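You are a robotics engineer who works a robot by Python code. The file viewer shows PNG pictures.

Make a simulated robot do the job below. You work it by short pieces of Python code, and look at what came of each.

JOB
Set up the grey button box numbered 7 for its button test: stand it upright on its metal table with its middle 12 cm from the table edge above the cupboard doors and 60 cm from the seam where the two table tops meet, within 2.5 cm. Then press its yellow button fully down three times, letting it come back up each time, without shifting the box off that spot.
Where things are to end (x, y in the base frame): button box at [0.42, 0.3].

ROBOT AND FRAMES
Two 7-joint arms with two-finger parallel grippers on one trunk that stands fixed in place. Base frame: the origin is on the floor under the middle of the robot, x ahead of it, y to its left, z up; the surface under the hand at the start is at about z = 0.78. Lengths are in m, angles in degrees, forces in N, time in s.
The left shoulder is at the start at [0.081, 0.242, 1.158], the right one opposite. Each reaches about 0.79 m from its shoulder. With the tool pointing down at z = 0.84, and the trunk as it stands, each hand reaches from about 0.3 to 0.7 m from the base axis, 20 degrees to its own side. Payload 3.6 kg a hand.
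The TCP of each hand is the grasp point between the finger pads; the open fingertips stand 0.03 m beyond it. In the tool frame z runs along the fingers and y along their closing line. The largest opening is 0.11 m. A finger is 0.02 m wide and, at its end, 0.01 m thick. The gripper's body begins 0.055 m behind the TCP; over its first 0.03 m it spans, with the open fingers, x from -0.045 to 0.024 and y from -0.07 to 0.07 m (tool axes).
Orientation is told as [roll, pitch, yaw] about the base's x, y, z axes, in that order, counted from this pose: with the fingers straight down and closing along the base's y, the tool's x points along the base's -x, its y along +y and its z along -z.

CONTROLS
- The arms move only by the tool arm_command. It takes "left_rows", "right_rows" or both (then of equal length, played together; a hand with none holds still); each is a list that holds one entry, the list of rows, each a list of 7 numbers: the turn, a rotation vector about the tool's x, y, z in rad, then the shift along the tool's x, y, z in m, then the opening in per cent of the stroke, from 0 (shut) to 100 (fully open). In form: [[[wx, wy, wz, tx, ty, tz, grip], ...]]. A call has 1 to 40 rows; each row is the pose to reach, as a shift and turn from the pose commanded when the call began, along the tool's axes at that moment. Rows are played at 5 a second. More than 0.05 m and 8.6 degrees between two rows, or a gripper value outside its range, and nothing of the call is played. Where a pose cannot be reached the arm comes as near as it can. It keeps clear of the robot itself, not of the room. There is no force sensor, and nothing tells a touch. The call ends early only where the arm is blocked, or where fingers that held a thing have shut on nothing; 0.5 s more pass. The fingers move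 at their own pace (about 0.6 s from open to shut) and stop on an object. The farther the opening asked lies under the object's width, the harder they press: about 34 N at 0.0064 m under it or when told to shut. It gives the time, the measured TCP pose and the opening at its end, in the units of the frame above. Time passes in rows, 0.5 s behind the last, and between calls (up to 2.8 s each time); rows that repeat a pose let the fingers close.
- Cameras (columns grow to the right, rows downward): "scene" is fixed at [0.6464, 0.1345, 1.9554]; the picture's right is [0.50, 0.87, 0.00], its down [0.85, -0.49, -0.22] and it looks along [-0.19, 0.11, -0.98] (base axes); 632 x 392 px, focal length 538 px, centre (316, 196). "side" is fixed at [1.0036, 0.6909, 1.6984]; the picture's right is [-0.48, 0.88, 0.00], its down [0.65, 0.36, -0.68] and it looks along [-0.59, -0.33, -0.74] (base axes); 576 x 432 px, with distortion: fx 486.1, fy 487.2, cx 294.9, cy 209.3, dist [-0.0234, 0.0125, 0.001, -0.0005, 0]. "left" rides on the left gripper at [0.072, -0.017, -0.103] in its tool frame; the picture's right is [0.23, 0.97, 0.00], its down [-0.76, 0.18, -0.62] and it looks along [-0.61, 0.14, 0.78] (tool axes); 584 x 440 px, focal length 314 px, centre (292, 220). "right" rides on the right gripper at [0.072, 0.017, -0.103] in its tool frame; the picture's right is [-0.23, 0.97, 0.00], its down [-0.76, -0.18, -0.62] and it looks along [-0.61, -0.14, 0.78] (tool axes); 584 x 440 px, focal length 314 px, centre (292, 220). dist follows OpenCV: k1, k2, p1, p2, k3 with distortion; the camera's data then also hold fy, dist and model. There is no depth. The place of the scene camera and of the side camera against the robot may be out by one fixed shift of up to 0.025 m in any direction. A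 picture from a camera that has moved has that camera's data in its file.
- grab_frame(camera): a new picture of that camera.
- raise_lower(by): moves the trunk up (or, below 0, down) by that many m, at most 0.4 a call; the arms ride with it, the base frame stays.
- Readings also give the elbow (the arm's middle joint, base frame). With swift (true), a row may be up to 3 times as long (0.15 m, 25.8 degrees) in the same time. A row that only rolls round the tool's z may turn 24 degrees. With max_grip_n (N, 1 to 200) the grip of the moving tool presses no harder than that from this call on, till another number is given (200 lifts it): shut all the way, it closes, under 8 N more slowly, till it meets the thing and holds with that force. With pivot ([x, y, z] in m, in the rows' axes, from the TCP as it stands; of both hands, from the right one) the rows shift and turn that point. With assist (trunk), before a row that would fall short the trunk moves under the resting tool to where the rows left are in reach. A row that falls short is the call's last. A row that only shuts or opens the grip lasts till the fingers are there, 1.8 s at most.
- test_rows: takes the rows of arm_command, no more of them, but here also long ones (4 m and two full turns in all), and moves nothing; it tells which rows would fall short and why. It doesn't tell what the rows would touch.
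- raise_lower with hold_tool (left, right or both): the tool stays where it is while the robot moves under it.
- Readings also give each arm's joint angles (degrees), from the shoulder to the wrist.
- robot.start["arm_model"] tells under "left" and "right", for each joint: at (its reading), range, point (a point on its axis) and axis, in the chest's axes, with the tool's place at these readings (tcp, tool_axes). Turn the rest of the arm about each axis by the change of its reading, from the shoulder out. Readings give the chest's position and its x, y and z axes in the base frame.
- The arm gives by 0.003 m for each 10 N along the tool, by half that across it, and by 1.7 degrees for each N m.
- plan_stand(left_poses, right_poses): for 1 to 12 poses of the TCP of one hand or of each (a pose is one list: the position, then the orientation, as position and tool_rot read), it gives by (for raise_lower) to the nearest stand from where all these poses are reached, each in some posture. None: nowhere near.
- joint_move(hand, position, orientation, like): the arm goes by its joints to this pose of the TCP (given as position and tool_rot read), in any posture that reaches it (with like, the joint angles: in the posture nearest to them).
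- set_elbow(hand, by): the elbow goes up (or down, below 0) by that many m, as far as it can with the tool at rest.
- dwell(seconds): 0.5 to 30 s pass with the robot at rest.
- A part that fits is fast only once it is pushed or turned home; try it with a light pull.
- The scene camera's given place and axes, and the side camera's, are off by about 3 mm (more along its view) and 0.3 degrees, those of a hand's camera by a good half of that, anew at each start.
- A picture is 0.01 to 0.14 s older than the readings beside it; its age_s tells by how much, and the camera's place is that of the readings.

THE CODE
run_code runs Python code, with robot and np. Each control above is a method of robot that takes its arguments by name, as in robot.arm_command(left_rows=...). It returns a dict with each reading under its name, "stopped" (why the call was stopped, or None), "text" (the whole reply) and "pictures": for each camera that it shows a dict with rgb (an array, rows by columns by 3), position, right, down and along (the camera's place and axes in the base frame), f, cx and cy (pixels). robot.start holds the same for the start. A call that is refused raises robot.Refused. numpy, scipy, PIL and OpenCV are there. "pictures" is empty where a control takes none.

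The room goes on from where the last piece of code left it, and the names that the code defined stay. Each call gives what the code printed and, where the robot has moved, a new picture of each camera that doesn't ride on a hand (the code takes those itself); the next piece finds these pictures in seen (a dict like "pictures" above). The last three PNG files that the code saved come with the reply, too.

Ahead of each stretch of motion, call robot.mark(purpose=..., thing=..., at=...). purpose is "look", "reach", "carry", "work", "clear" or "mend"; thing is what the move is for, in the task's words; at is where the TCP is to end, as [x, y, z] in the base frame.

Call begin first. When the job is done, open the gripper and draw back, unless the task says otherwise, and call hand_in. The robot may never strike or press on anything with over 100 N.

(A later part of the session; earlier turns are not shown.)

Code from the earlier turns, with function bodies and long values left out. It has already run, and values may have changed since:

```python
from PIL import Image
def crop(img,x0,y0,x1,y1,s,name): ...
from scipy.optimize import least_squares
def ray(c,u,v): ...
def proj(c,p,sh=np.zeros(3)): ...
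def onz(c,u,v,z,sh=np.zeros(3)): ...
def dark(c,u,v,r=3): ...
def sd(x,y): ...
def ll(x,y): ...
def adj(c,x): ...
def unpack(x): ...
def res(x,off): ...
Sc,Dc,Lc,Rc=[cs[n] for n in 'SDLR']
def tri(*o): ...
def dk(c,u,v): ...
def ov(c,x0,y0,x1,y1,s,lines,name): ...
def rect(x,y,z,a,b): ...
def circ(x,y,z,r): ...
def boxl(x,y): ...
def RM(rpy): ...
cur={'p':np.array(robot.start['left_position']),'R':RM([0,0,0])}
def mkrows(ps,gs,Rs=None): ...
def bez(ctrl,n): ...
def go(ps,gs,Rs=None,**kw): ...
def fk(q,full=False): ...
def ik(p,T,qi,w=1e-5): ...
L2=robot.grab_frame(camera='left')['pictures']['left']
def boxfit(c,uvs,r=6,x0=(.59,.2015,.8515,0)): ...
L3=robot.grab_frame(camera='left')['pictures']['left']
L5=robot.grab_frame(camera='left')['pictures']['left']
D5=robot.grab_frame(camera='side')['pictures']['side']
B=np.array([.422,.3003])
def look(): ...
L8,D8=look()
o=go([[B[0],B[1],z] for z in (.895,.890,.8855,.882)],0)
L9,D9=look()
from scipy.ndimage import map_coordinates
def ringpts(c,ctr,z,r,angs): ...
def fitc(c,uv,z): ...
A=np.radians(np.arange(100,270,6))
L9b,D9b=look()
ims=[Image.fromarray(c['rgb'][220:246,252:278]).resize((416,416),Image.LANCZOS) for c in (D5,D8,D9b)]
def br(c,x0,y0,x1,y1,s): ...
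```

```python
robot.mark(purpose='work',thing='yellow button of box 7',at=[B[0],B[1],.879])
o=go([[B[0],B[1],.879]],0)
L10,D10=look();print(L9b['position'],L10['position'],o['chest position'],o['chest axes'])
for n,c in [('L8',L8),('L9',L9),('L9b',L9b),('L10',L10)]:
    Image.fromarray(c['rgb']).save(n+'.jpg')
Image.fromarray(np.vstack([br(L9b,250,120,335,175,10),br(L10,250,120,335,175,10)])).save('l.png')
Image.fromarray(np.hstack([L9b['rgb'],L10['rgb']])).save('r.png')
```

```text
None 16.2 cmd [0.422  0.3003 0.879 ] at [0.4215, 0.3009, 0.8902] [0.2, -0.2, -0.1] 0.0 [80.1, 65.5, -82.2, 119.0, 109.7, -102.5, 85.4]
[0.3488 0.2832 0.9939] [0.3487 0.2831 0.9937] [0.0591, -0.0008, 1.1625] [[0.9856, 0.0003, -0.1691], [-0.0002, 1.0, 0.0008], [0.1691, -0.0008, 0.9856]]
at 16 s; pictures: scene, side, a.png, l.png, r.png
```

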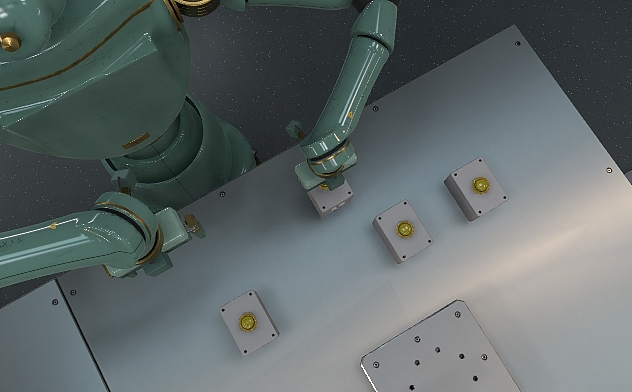

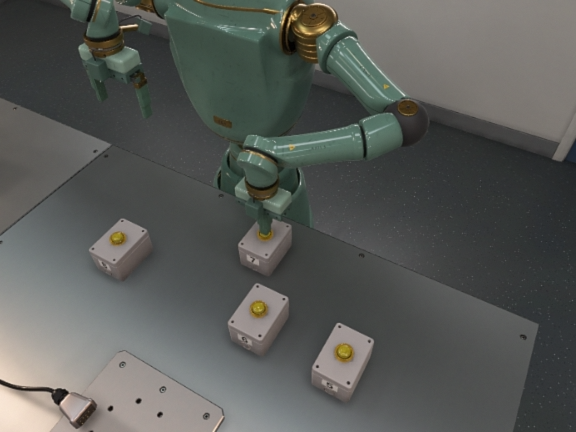

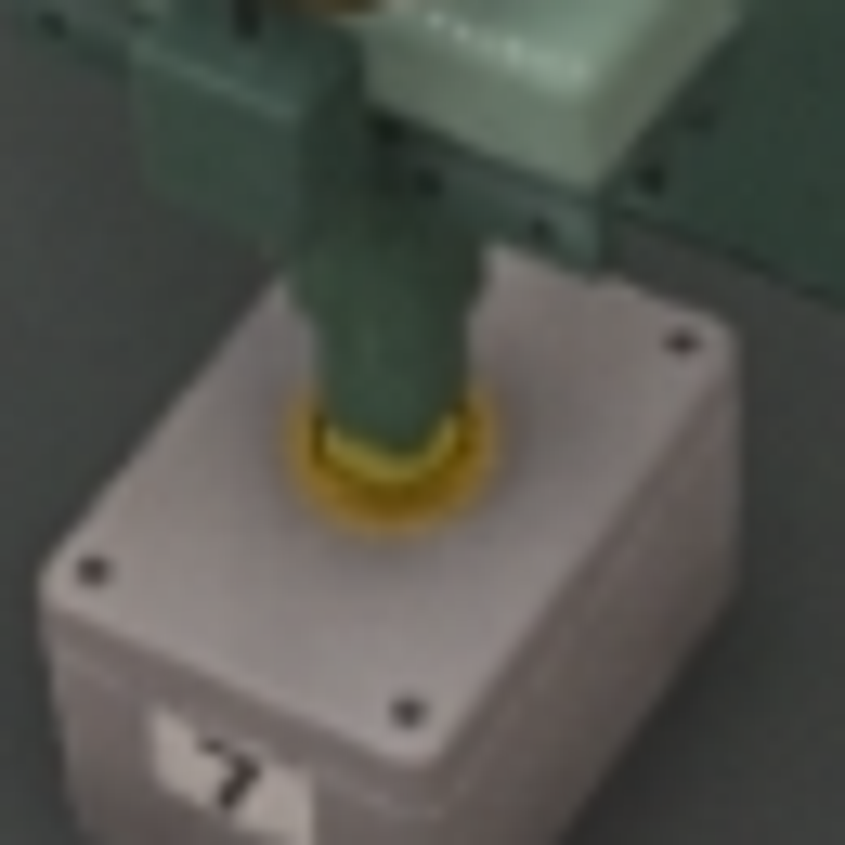

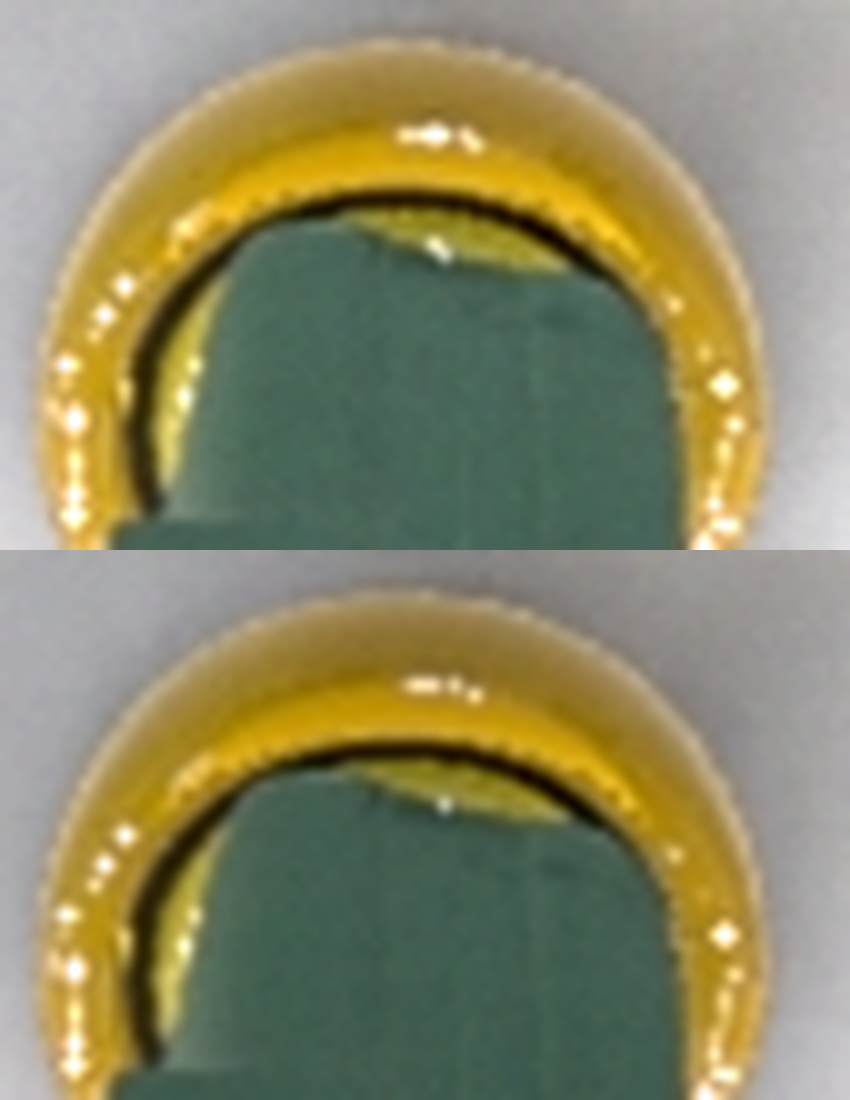

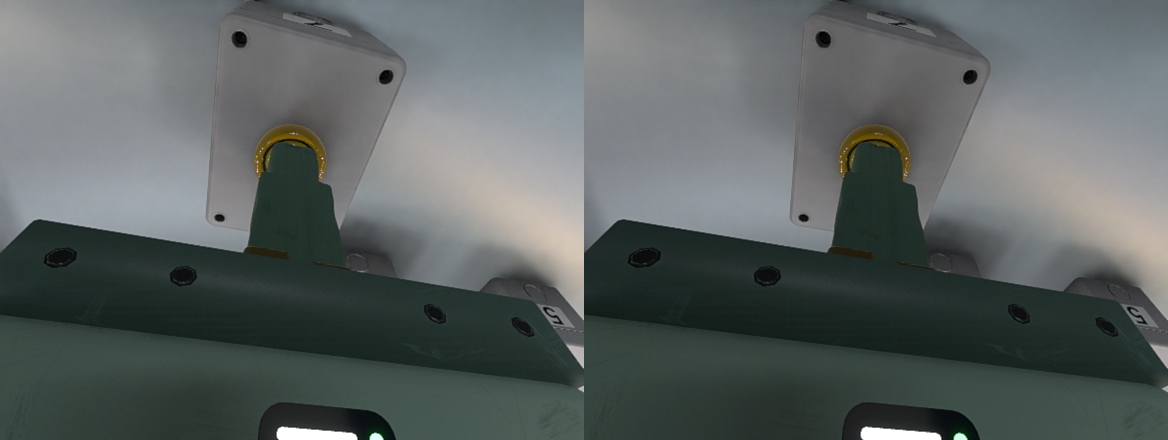

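```python
robot.mark(purpose='work',thing='yellow button of box 7',at=[B[0],B[1],.902])
o=go([[B[0],B[1],z] for z in (.888,.897,.902)],0)
L11,D11=look()
Image.fromarray(np.vstack([br(L8,250,110,335,165,10),br(L11,250,108,335,163,10)])).save('l.png')
```

```text
None 17.1 cmd [0.422  0.3003 0.902 ] at [0.4222, 0.3002, 0.9019] [0.1, 0.0, -0.2] 0.0 [82.1, 65.9, -81.9, 120.0, 112.6, -104.7, 86.8]
at 17 s; pictures: scene, side, a.png, l.png
```

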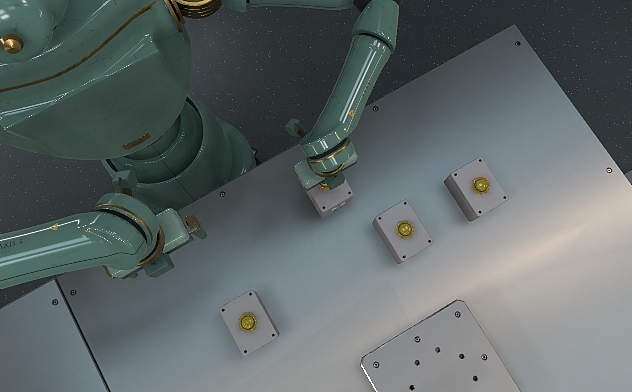

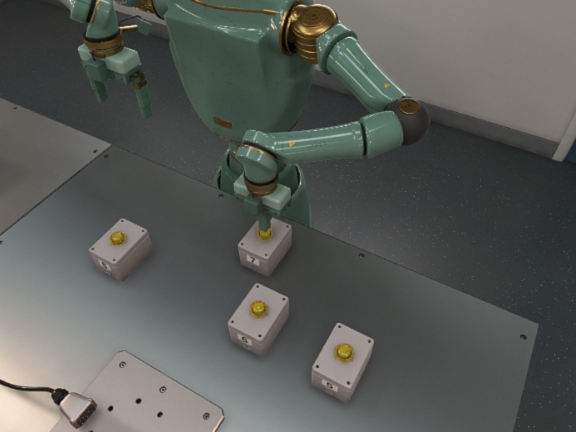

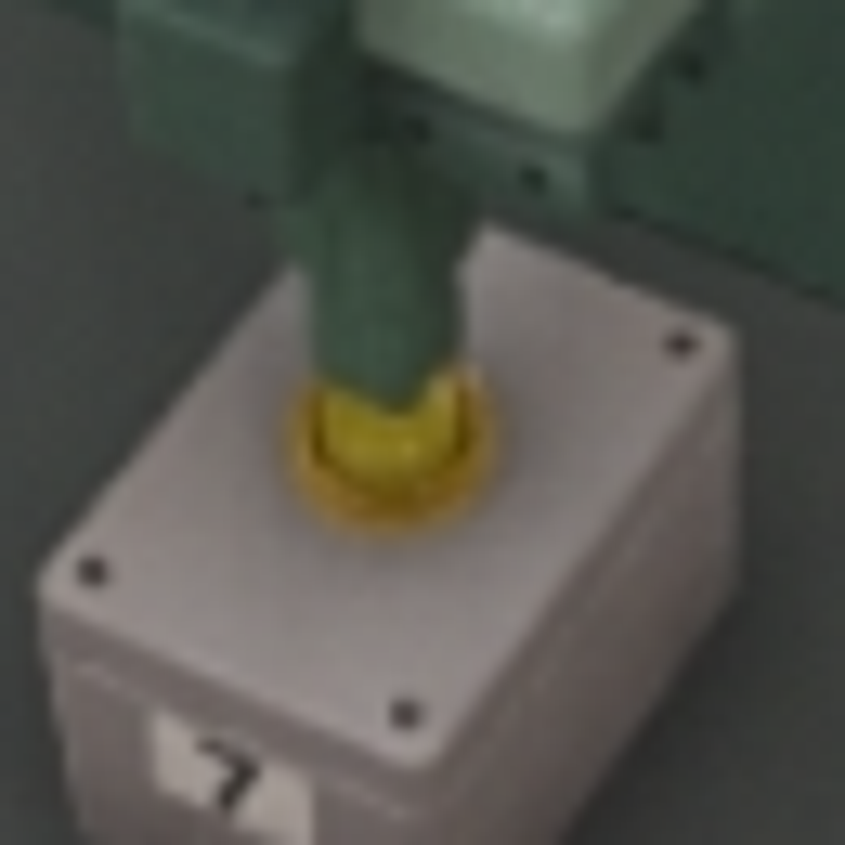

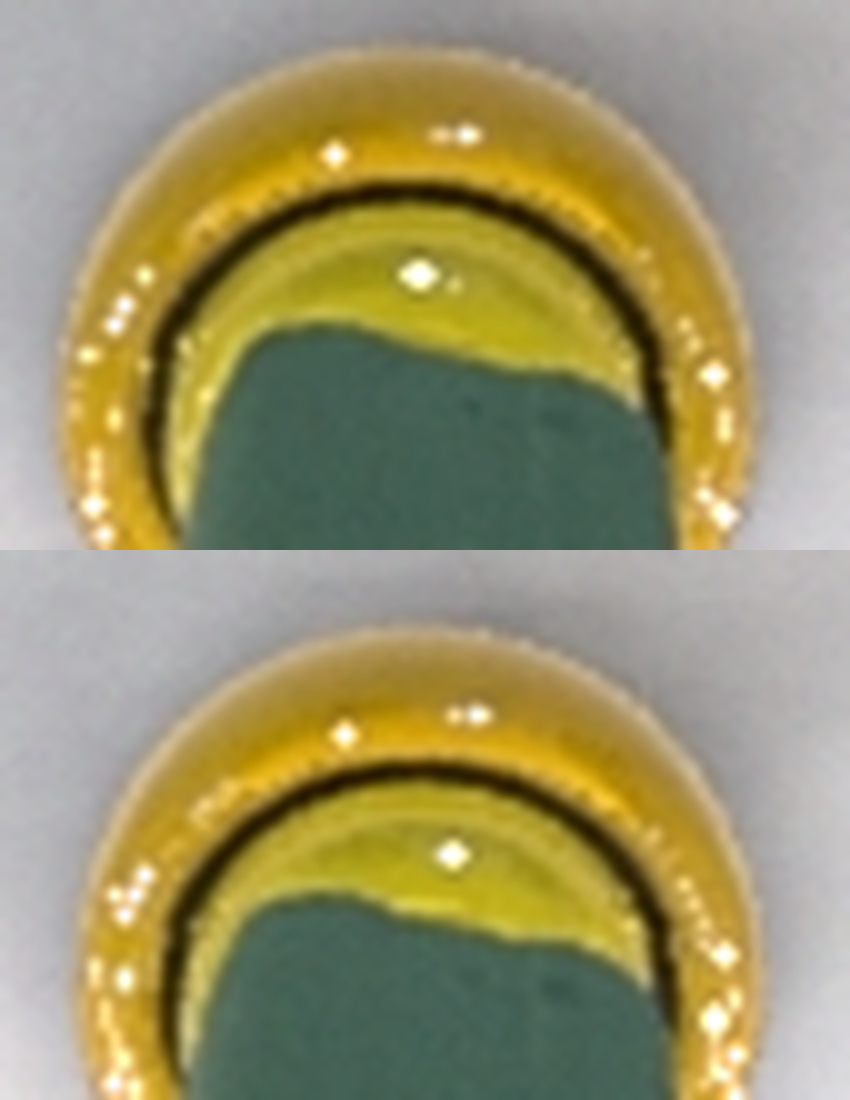

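```python
shots=[]
def snap(): shots.append(robot.grab_frame(camera='left')['pictures']['left'])
def press():
    robot.mark(purpose='work',thing='yellow button of box 7',at=[B[0],B[1],.882])
    o=go([[B[0],B[1],z] for z in (.896,.890,.885,.882)],0);snap();return o
o=press()
assert o['stopped'] is None and o['left_position'][2]<.8917
robot.mark(purpose='work',thing='yellow button of box 7',at=[B[0],B[1],.902])
o=go([[B[0],B[1],z] for z in (.889,.897,.902)],0);snap()
o=press()
Image.fromarray(np.hstack([br(c,245,105,340,200,4) for c in [L10]+shots])).save('l.png')
```

```text
None 18.1 cmd [0.422  0.3003 0.882 ] at [0.4214, 0.3001, 0.8896] [-0.1, -0.4, -0.1] 0.0 [80.0, 65.6, -82.1, 119.2, 109.7, -102.5, 85.4]
None 19.0 cmd [0.422  0.3003 0.902 ] at [0.4223, 0.3006, 0.9018] [0.0, 0.0, -0.1] 0.0 [81.9, 65.9, -81.8, 119.9, 112.5, -104.6, 86.6]
None 20.1 cmd [0.422  0.3003 0.882 ] at [0.4206, 0.3, 0.8888] [0.1, -0.2, -0.1] 0.0 [80.0, 65.6, -82.0, 119.1, 109.8, -102.7, 85.4]
at 20 s; pictures: scene, side, l.png
```

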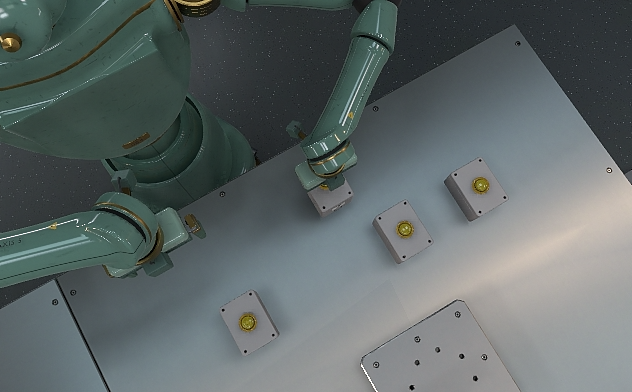

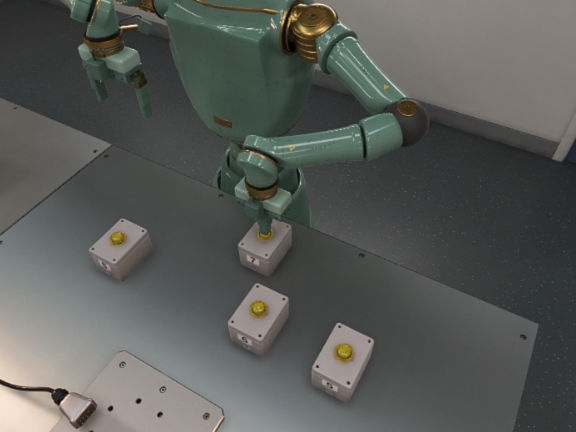

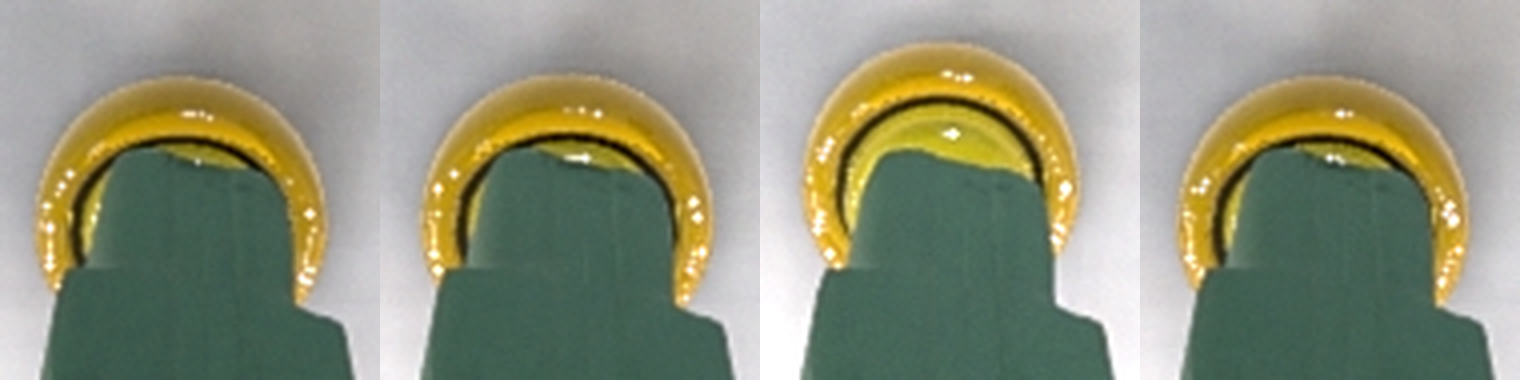

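```python
E=[.41,.36,1.03]
up=bez([cur['p'],[B[0],B[1],.95],[B[0],B[1]+.01,.99],E],8)
gs=[0,0,0,40,80,100,100,100]
t=robot.test_rows(left_rows=mkrows(up,gs))['text'];print(t)
assert 'every row' in t
robot.mark(purpose='clear',thing='grey button box numbered 7',at=E)
o=go(up,gs)
Lf=robot.grab_frame(camera='left')['pictures']['left']
ov(Lf,0,0,584,440,2,boxl(.42,.3),'l.png')
Df=dict(Dc);Df['rgb']=robot.grab_frame(camera='side')['pictures']['side']['rgb']
uv=[proj(Df,[.42+a*.0464,.3+b*.0312,.8515])-.5 for a,b in [(-1,-1),(-1,1),(1,-1),(1,1)]]
print(np.mean([onz(Df,*(np.array(dark(Df,*w))+.5),.8515) for w in uv],0))
ov(Df,220,200,310,290,9,boxl(.42,.3),'a.png')
```

```text
every row is in reach
None 22.3 cmd [0.41 0.36 1.03] at [0.4106, 0.36, 1.0305] [0.1, 0.0, 0.1] 0.1098 [99.9, 75.3, -77.9, 119.1, 140.1, -125.5, 88.5]
[0.42047047 0.30099608 0.8515    ]
at 22 s; pictures: scene, side, l.png, a.png
```

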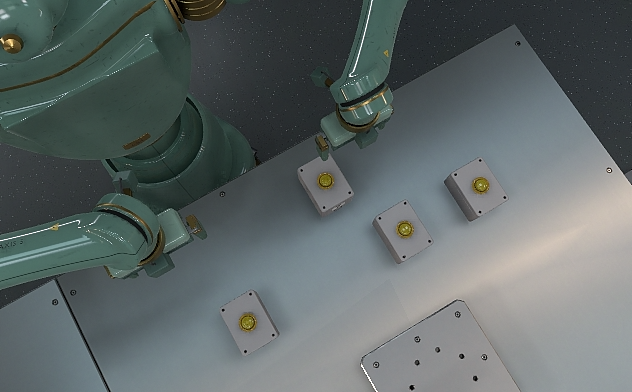

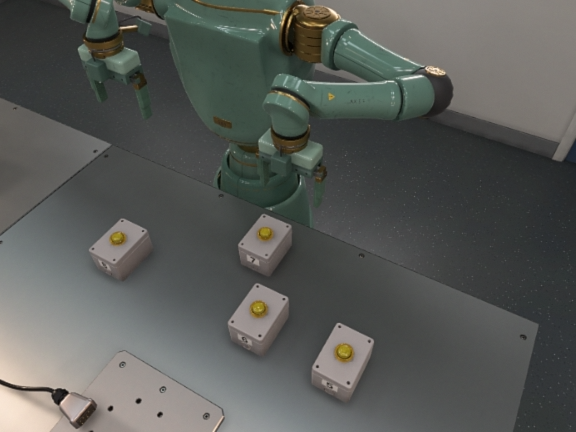

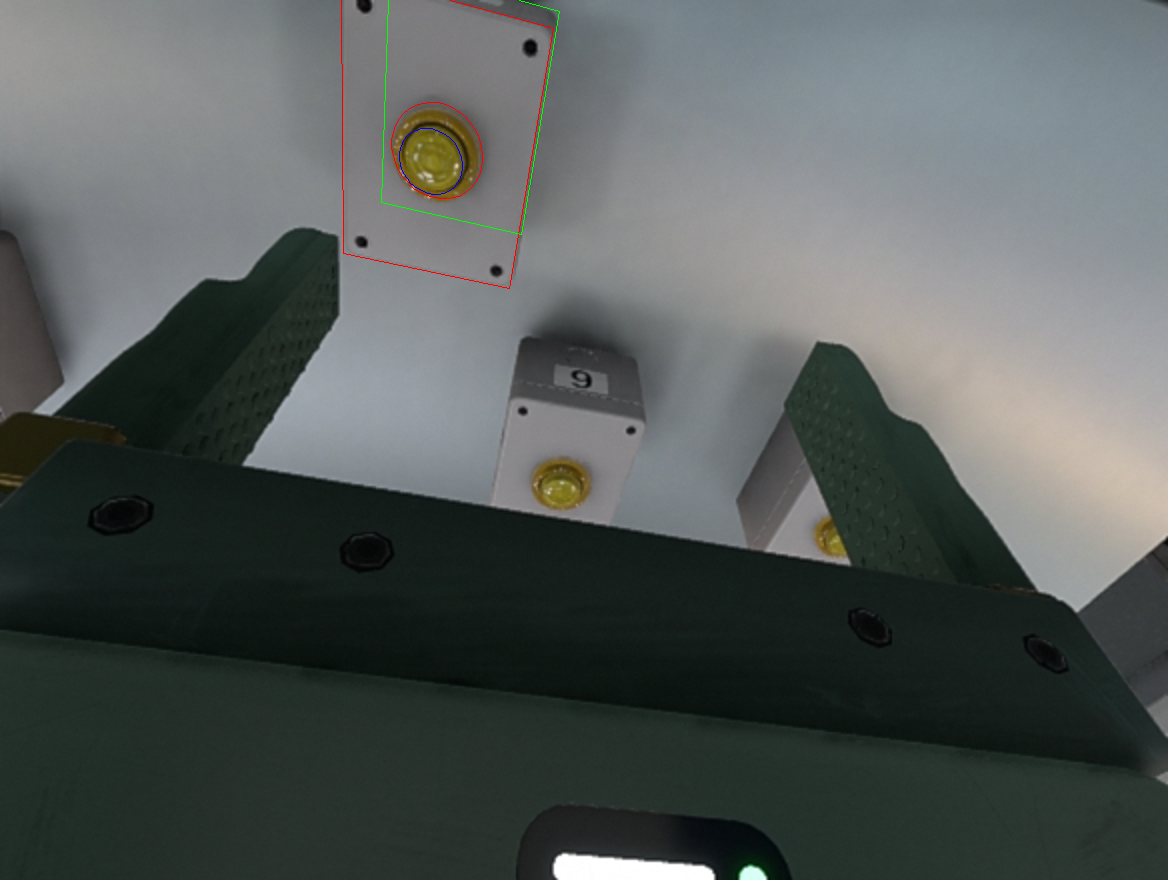

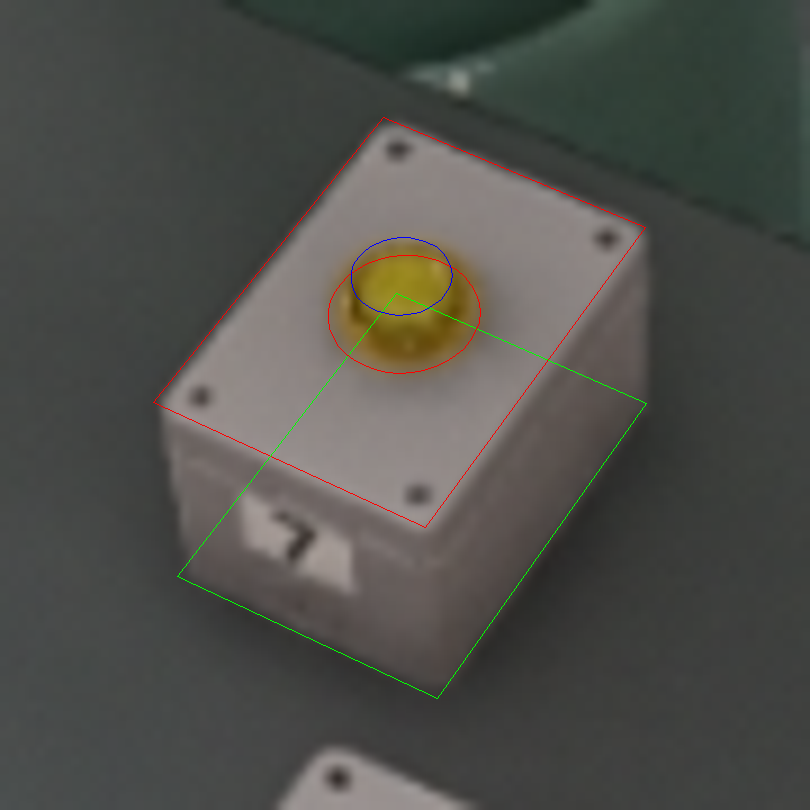

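Request:
hand_in()

```text
Handed in.
```

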